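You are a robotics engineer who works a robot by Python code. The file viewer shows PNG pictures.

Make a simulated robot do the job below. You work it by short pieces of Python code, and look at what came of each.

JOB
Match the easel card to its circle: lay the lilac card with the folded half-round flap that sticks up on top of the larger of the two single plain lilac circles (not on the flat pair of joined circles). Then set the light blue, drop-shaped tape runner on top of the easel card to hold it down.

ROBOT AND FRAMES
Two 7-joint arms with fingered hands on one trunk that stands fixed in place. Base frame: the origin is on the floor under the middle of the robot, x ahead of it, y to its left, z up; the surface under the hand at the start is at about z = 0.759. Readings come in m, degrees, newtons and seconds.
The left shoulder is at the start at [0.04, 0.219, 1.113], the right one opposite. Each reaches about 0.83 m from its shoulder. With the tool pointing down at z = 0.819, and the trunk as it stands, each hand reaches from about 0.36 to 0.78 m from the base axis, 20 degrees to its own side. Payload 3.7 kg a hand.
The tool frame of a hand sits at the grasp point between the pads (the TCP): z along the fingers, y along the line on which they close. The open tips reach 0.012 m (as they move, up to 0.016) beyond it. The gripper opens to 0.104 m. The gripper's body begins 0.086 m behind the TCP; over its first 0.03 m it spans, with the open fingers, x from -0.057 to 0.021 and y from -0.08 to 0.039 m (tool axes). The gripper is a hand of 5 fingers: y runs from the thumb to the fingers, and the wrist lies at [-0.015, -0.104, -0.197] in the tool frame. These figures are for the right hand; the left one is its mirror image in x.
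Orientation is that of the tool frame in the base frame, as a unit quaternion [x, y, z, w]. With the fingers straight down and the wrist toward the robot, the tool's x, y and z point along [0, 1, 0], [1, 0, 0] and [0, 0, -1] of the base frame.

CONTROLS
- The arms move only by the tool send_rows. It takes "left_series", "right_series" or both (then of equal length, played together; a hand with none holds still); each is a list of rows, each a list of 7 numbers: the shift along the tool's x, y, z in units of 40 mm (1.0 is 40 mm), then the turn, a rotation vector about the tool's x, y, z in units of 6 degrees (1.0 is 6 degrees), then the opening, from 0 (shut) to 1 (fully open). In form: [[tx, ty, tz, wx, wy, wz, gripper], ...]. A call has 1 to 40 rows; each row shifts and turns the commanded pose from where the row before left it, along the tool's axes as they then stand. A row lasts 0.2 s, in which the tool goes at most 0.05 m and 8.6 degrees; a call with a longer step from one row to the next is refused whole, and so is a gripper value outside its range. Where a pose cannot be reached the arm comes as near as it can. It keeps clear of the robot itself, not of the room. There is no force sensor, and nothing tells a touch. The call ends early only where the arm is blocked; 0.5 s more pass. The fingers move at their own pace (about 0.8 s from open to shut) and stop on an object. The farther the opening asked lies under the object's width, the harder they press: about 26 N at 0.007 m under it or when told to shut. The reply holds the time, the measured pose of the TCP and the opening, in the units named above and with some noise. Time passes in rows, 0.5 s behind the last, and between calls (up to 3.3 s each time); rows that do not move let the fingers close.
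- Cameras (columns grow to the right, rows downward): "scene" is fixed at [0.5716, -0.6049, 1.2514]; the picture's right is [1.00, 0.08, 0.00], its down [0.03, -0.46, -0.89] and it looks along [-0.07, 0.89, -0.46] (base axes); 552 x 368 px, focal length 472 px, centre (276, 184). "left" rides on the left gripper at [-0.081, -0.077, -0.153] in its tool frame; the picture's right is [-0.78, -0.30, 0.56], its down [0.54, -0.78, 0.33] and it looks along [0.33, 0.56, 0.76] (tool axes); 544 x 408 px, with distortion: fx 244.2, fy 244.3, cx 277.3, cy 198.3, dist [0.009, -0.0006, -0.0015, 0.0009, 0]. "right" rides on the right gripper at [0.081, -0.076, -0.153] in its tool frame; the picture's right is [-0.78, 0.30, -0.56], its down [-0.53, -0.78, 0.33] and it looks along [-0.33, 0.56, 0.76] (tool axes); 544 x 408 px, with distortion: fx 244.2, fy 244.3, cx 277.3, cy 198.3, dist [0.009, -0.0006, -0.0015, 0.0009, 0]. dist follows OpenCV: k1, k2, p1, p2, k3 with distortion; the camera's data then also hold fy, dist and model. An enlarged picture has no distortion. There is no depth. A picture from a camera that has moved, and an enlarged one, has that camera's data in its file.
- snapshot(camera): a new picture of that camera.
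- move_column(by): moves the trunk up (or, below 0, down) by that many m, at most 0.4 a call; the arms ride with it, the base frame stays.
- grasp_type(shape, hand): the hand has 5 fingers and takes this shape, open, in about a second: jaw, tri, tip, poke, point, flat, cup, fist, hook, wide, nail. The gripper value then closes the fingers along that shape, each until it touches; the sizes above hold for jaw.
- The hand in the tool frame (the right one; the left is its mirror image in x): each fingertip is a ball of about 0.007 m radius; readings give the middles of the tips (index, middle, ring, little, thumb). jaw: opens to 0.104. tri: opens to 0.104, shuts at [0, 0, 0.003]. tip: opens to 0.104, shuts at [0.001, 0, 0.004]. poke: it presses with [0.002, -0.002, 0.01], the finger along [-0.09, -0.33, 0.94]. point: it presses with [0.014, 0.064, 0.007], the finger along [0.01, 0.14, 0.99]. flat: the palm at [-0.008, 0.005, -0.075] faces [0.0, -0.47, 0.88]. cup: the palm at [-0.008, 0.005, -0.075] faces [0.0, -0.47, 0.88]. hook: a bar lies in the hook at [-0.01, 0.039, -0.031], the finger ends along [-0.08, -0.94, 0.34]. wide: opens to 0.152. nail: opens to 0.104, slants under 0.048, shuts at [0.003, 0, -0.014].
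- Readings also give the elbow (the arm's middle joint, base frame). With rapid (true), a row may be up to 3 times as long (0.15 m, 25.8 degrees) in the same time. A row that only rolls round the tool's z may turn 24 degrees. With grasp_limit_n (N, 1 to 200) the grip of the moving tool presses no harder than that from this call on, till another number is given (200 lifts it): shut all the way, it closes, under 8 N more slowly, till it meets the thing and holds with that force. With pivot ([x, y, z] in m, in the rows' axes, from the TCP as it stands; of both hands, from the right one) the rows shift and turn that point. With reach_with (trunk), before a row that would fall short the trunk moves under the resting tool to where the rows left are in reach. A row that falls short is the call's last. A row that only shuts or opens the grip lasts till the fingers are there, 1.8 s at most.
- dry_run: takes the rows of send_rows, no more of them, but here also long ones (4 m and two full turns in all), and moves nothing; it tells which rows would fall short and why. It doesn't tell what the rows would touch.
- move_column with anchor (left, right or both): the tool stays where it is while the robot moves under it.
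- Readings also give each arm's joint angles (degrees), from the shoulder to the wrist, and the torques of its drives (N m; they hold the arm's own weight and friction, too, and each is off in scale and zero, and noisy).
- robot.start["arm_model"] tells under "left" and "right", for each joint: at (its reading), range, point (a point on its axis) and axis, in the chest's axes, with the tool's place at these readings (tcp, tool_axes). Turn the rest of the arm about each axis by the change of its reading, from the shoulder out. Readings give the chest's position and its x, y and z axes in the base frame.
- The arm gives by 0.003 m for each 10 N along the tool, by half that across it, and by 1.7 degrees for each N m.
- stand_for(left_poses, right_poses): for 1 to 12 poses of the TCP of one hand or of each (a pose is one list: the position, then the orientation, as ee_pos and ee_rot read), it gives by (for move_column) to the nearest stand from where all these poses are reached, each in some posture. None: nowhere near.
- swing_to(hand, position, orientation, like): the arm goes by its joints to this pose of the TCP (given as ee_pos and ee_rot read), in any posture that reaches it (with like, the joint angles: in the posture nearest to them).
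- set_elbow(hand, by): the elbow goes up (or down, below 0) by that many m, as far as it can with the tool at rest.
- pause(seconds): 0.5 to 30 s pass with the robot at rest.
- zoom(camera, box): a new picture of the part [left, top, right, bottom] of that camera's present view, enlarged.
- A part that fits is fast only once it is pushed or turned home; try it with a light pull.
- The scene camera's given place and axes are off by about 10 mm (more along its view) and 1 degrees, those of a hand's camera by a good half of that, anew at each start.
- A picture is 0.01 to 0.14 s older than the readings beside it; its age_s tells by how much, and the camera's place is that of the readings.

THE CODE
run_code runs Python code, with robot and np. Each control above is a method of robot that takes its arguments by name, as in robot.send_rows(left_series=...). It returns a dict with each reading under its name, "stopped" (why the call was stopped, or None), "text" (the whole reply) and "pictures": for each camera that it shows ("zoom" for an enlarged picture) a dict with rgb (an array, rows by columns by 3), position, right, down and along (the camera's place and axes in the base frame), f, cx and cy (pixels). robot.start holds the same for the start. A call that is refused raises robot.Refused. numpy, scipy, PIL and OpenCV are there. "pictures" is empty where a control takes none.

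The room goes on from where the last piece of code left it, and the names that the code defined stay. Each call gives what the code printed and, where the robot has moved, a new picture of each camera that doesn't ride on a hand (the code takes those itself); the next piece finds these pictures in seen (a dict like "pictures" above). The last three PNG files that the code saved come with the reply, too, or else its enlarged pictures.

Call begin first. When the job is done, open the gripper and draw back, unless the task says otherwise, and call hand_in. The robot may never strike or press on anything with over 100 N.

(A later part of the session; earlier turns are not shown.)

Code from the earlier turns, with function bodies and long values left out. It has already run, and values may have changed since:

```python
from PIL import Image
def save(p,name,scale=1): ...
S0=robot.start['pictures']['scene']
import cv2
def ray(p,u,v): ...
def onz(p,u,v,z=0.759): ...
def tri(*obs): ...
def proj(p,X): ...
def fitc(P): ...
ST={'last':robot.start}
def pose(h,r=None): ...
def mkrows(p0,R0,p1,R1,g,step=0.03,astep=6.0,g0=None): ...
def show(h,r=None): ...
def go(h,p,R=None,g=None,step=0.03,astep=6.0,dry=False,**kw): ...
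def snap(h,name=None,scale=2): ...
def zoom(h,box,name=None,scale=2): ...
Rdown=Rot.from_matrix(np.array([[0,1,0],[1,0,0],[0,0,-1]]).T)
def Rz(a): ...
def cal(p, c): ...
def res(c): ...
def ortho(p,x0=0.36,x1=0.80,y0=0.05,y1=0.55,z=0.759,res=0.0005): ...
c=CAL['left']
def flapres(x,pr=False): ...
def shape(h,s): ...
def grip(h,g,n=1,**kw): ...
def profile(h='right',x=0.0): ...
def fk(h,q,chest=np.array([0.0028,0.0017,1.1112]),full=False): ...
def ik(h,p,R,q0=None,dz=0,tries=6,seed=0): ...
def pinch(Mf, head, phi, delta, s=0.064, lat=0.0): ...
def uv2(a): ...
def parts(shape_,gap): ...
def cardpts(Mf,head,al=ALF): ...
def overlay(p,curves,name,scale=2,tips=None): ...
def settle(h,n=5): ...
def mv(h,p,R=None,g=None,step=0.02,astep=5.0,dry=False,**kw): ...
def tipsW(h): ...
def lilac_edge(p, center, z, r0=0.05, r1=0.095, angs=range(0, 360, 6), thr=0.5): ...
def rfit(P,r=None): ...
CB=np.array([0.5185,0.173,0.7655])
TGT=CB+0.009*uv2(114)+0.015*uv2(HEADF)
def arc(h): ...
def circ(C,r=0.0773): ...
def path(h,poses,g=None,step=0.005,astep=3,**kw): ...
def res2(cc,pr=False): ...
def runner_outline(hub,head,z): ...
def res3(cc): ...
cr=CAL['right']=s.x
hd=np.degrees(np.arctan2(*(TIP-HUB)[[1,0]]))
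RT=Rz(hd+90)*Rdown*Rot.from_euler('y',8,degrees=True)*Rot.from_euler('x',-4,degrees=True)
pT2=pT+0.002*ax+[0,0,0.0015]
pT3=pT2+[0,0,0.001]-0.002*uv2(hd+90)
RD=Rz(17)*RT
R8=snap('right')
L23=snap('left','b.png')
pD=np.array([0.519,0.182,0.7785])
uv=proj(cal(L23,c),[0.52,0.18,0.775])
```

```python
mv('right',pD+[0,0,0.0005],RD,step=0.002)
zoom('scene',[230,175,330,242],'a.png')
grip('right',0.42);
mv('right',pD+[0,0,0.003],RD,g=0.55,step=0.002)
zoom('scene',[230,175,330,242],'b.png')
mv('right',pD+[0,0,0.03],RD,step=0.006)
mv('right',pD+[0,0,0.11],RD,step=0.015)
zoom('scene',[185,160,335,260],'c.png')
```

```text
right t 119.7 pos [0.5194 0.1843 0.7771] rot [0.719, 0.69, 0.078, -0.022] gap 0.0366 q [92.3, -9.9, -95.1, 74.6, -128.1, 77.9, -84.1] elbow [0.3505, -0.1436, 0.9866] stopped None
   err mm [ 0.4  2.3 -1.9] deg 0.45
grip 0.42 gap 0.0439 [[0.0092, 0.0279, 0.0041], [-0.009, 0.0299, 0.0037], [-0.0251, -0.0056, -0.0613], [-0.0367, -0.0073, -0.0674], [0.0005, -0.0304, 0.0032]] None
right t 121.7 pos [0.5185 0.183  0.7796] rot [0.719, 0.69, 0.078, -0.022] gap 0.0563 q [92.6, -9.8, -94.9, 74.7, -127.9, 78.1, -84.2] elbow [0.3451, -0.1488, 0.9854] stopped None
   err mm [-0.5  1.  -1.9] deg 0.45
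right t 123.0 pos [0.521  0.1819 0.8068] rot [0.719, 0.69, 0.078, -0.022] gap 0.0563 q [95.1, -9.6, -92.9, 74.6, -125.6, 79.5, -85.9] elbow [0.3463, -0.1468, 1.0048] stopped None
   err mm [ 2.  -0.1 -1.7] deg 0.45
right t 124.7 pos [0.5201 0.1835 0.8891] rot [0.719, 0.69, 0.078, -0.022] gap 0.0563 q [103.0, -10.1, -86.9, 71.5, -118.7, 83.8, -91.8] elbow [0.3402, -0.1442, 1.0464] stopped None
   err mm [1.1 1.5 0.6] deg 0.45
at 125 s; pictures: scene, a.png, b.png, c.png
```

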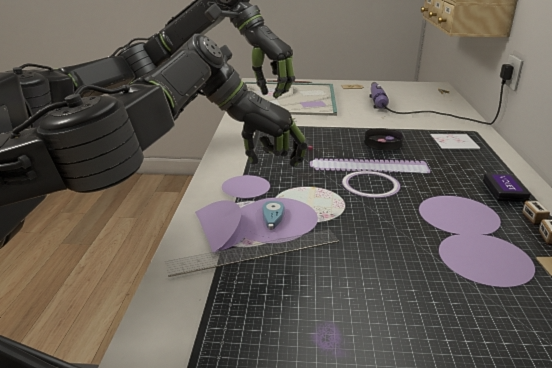

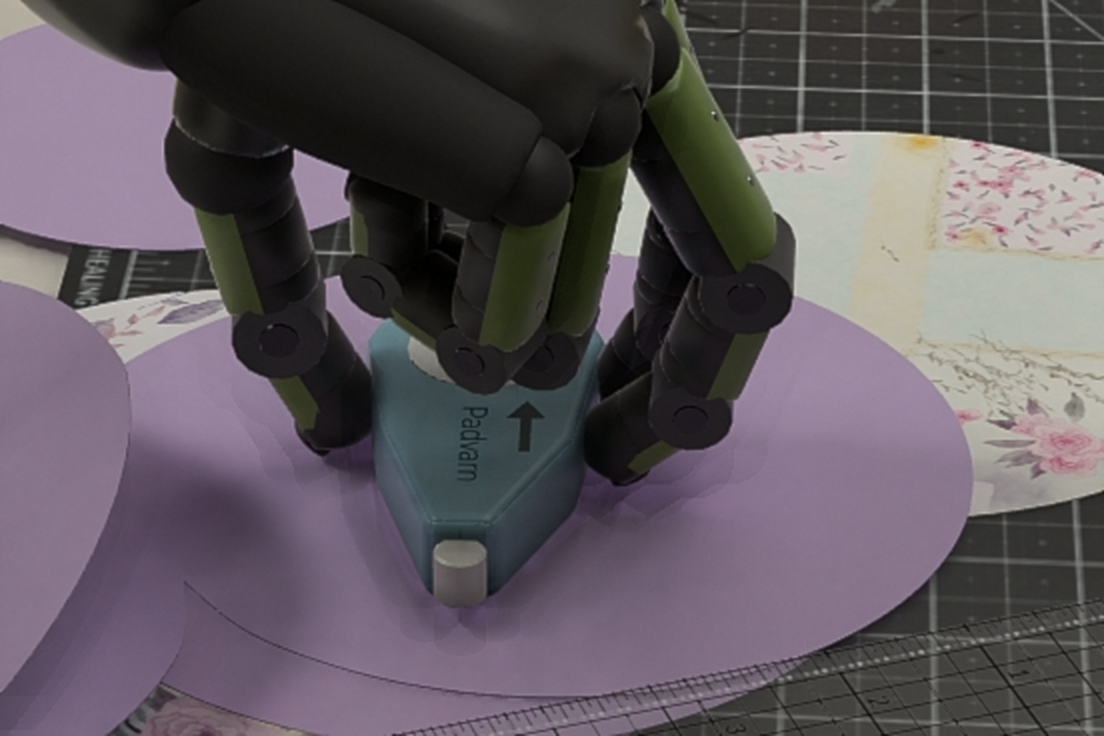

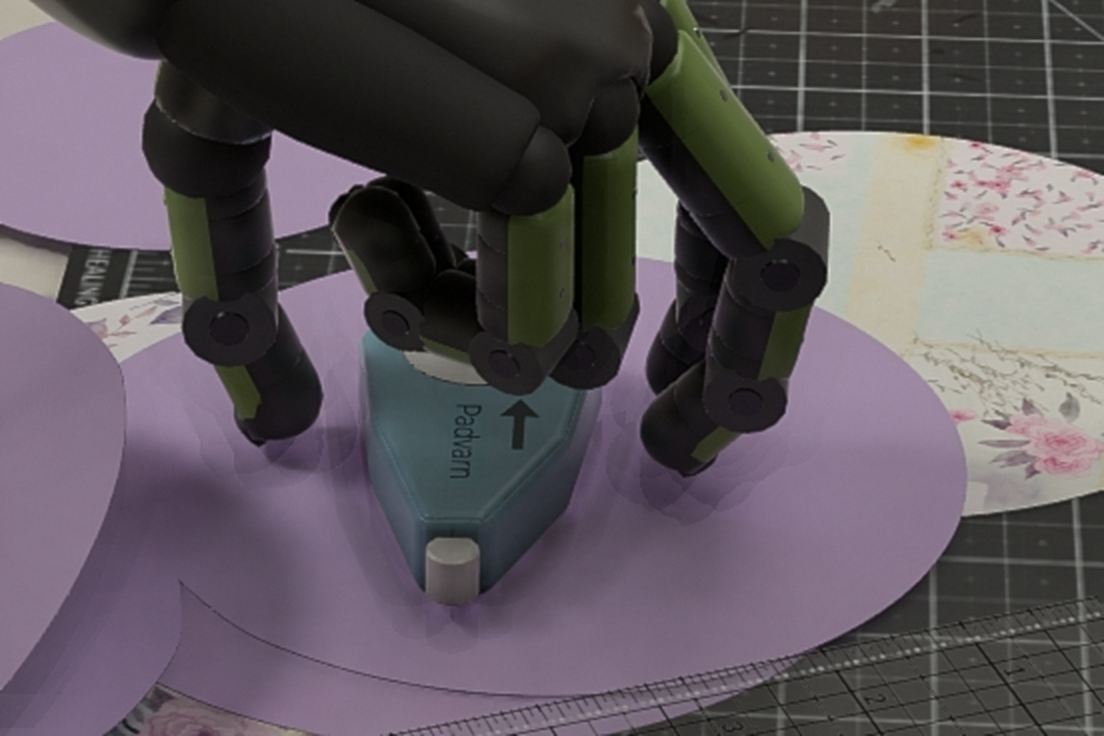

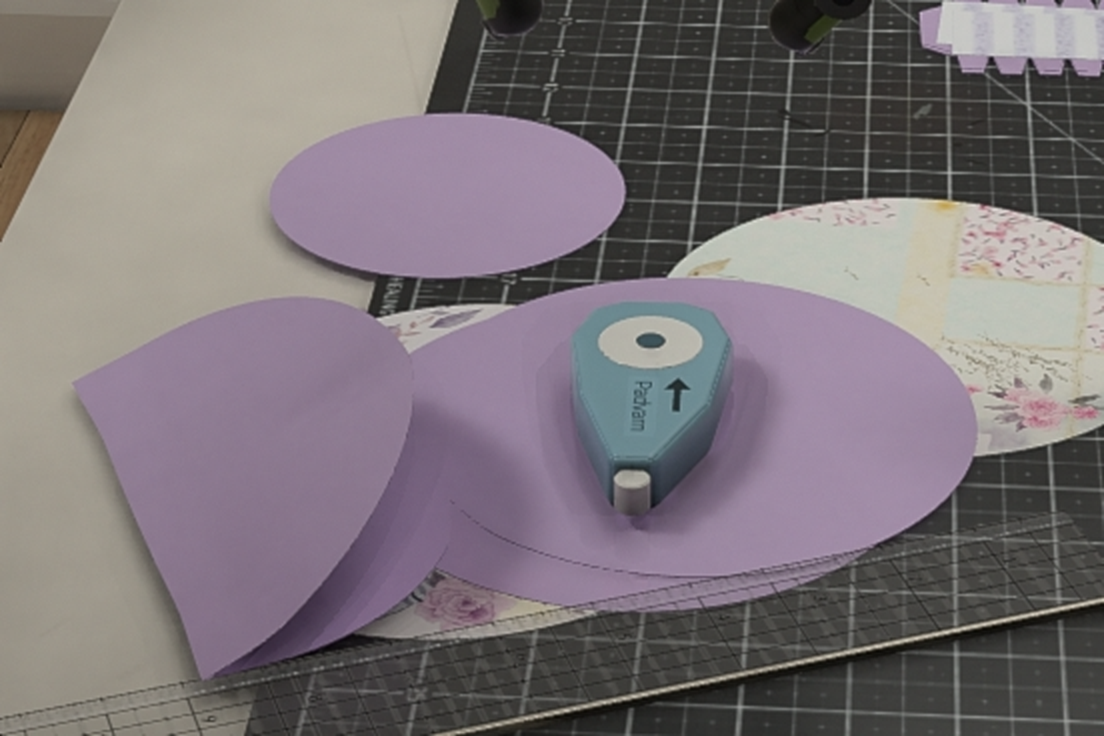

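```python
mv('right',[0.50,-0.18,0.97],Rz(10)*Rdown,step=0.025)
shape('right','jaw');shape('left','jaw')
grip('right',1.0);grip('left',1.0)
r=robot.pause(seconds=4);ST['last']=r
S1=snap('scene')
Image.fromarray(np.vstack([np.asarray(S0['rgb']),np.asarray(S1['rgb'])]).astype(np.uint8)).resize((828,1104),Image.LANCZOS).save('a.png')
zoom('scene',[185,160,335,260],'b.png')
L24=snap('left');q=cal(L24,c)
P=lilac_edge(q,TGT,0.766,angs=range(-20,140,5));print('round part',rfit(P,0.0772),'circle',CB)
im=ortho(q,x0=0.34,x1=0.70,y0=0.02,y1=0.40,z=0.766,res=0.0005)
cv2.circle(im,(int((0.40-CB[1])/0.0005),int((0.70-CB[0])/0.0005)),int(0.0773/0.0005),(255,0,0),1)
Image.fromarray(im).save('c.png')
```

```text
right t 128.2 pos [ 0.5023 -0.182   0.9674] rot [0.642, 0.767, 0.005, -0.001] gap 0.0563 q [106.6, 48.5, -75.6, 104.8, -99.4, 86.9, -133.4] elbow [0.2553, -0.4456, 1.0479] stopped None
   err mm [ 2.3 -2.  -2.6] deg 0.6
jaw [[0.0054, 0.0563, 0.0029], [-0.0103, 0.0593, 0.0044], [-0.0267, 0.051, 0.0022], [-0.0423, 0.0484, -0.0152], [-0.0002, -0.0594, 0.0032]] 0.0968
jaw [[-0.006, 0.056, 0.0035], [0.011, 0.0574, 0.0046], [0.0302, 0.0502, 0.002], [0.043, 0.0458, -0.0143], [0.0007, -0.0577, 0.0017]] 0.0989
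grip 1.0 gap 0.1014 [[0.0063, 0.0581, 0.0022], [-0.0103, 0.0593, 0.0044], [-0.0272, 0.0605, 0.0009], [-0.0429, 0.0563, -0.0191], [-0.0002, -0.0594, 0.0032]] None
grip 1.0 gap 0.0989 [[-0.0058, 0.0577, 0.0025], [0.0103, 0.0588, 0.003], [0.0286, 0.06, 0.0007], [0.0441, 0.0569, -0.0186], [0.0001, -0.0592, 0.002]] None
round part (array([0.5326, 0.1845, 0.0777]), 32, 32) circle [0.5185 0.173  0.7655]
at 135 s; pictures: scene, a.png, b.png, c.png
```

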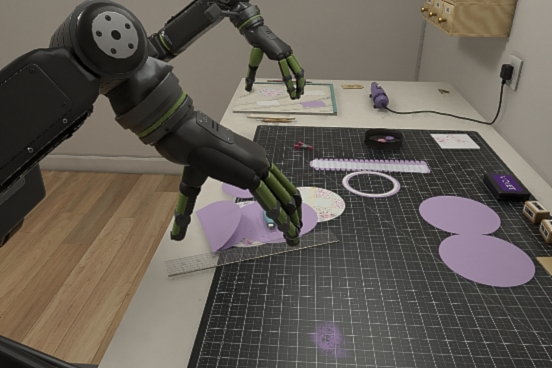

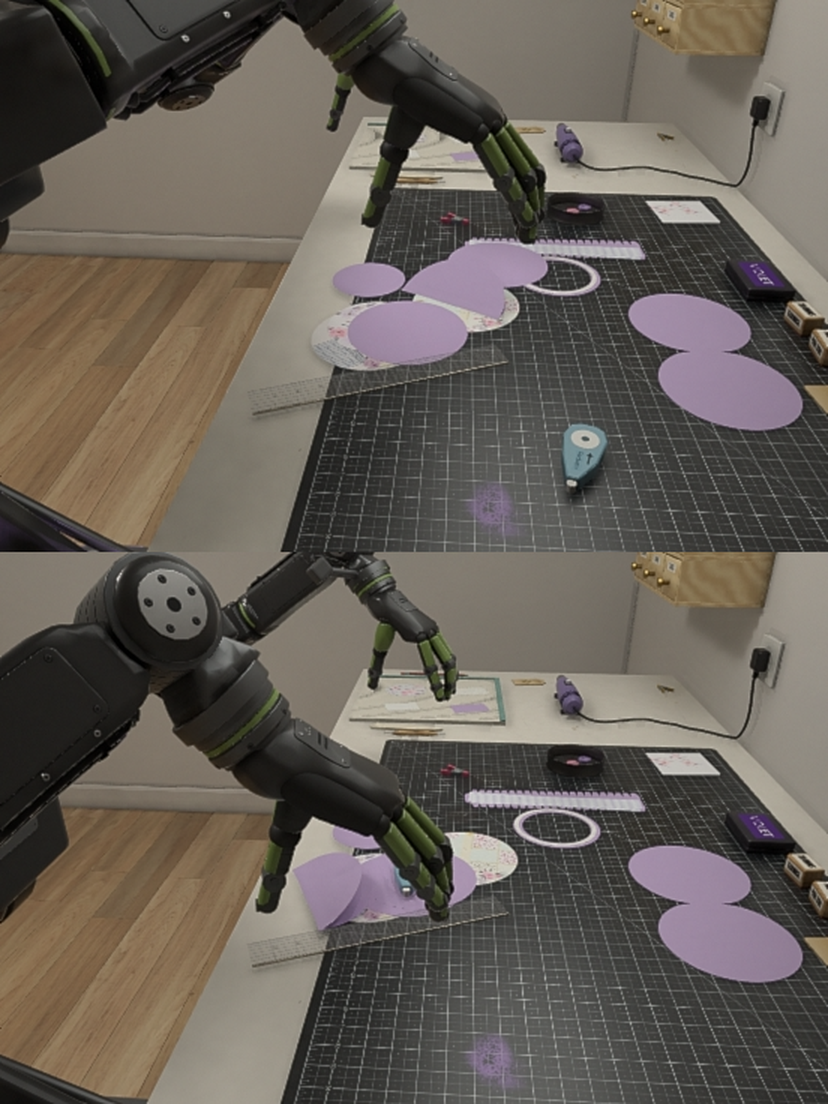

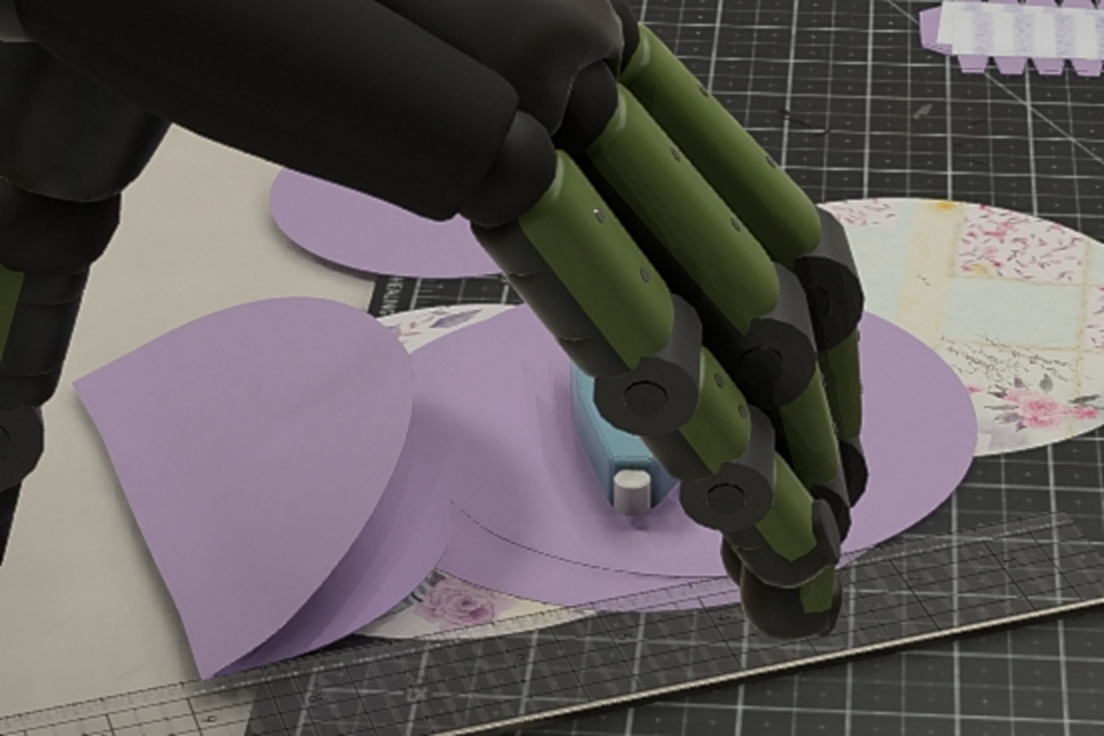

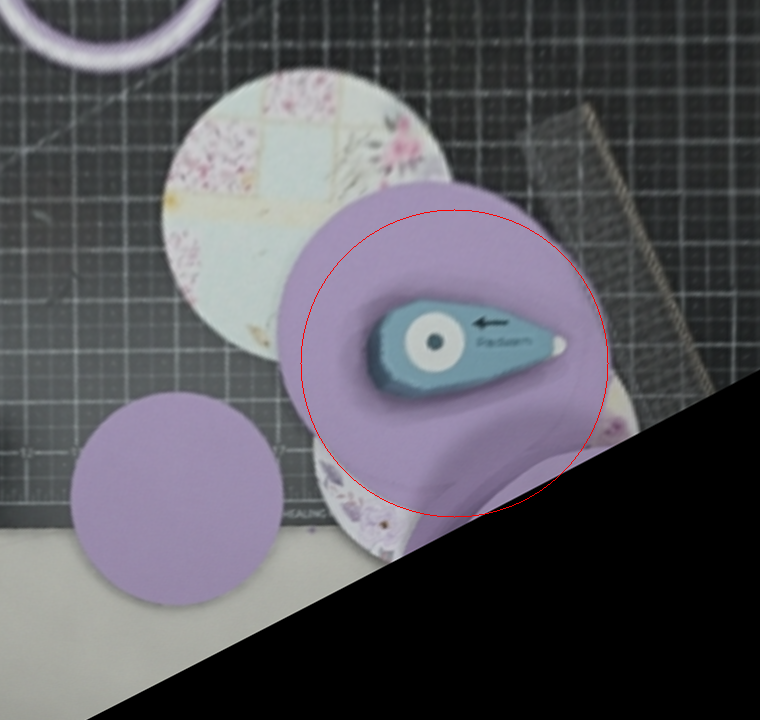

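Request:
hand_in()

```text
Handed in.
```

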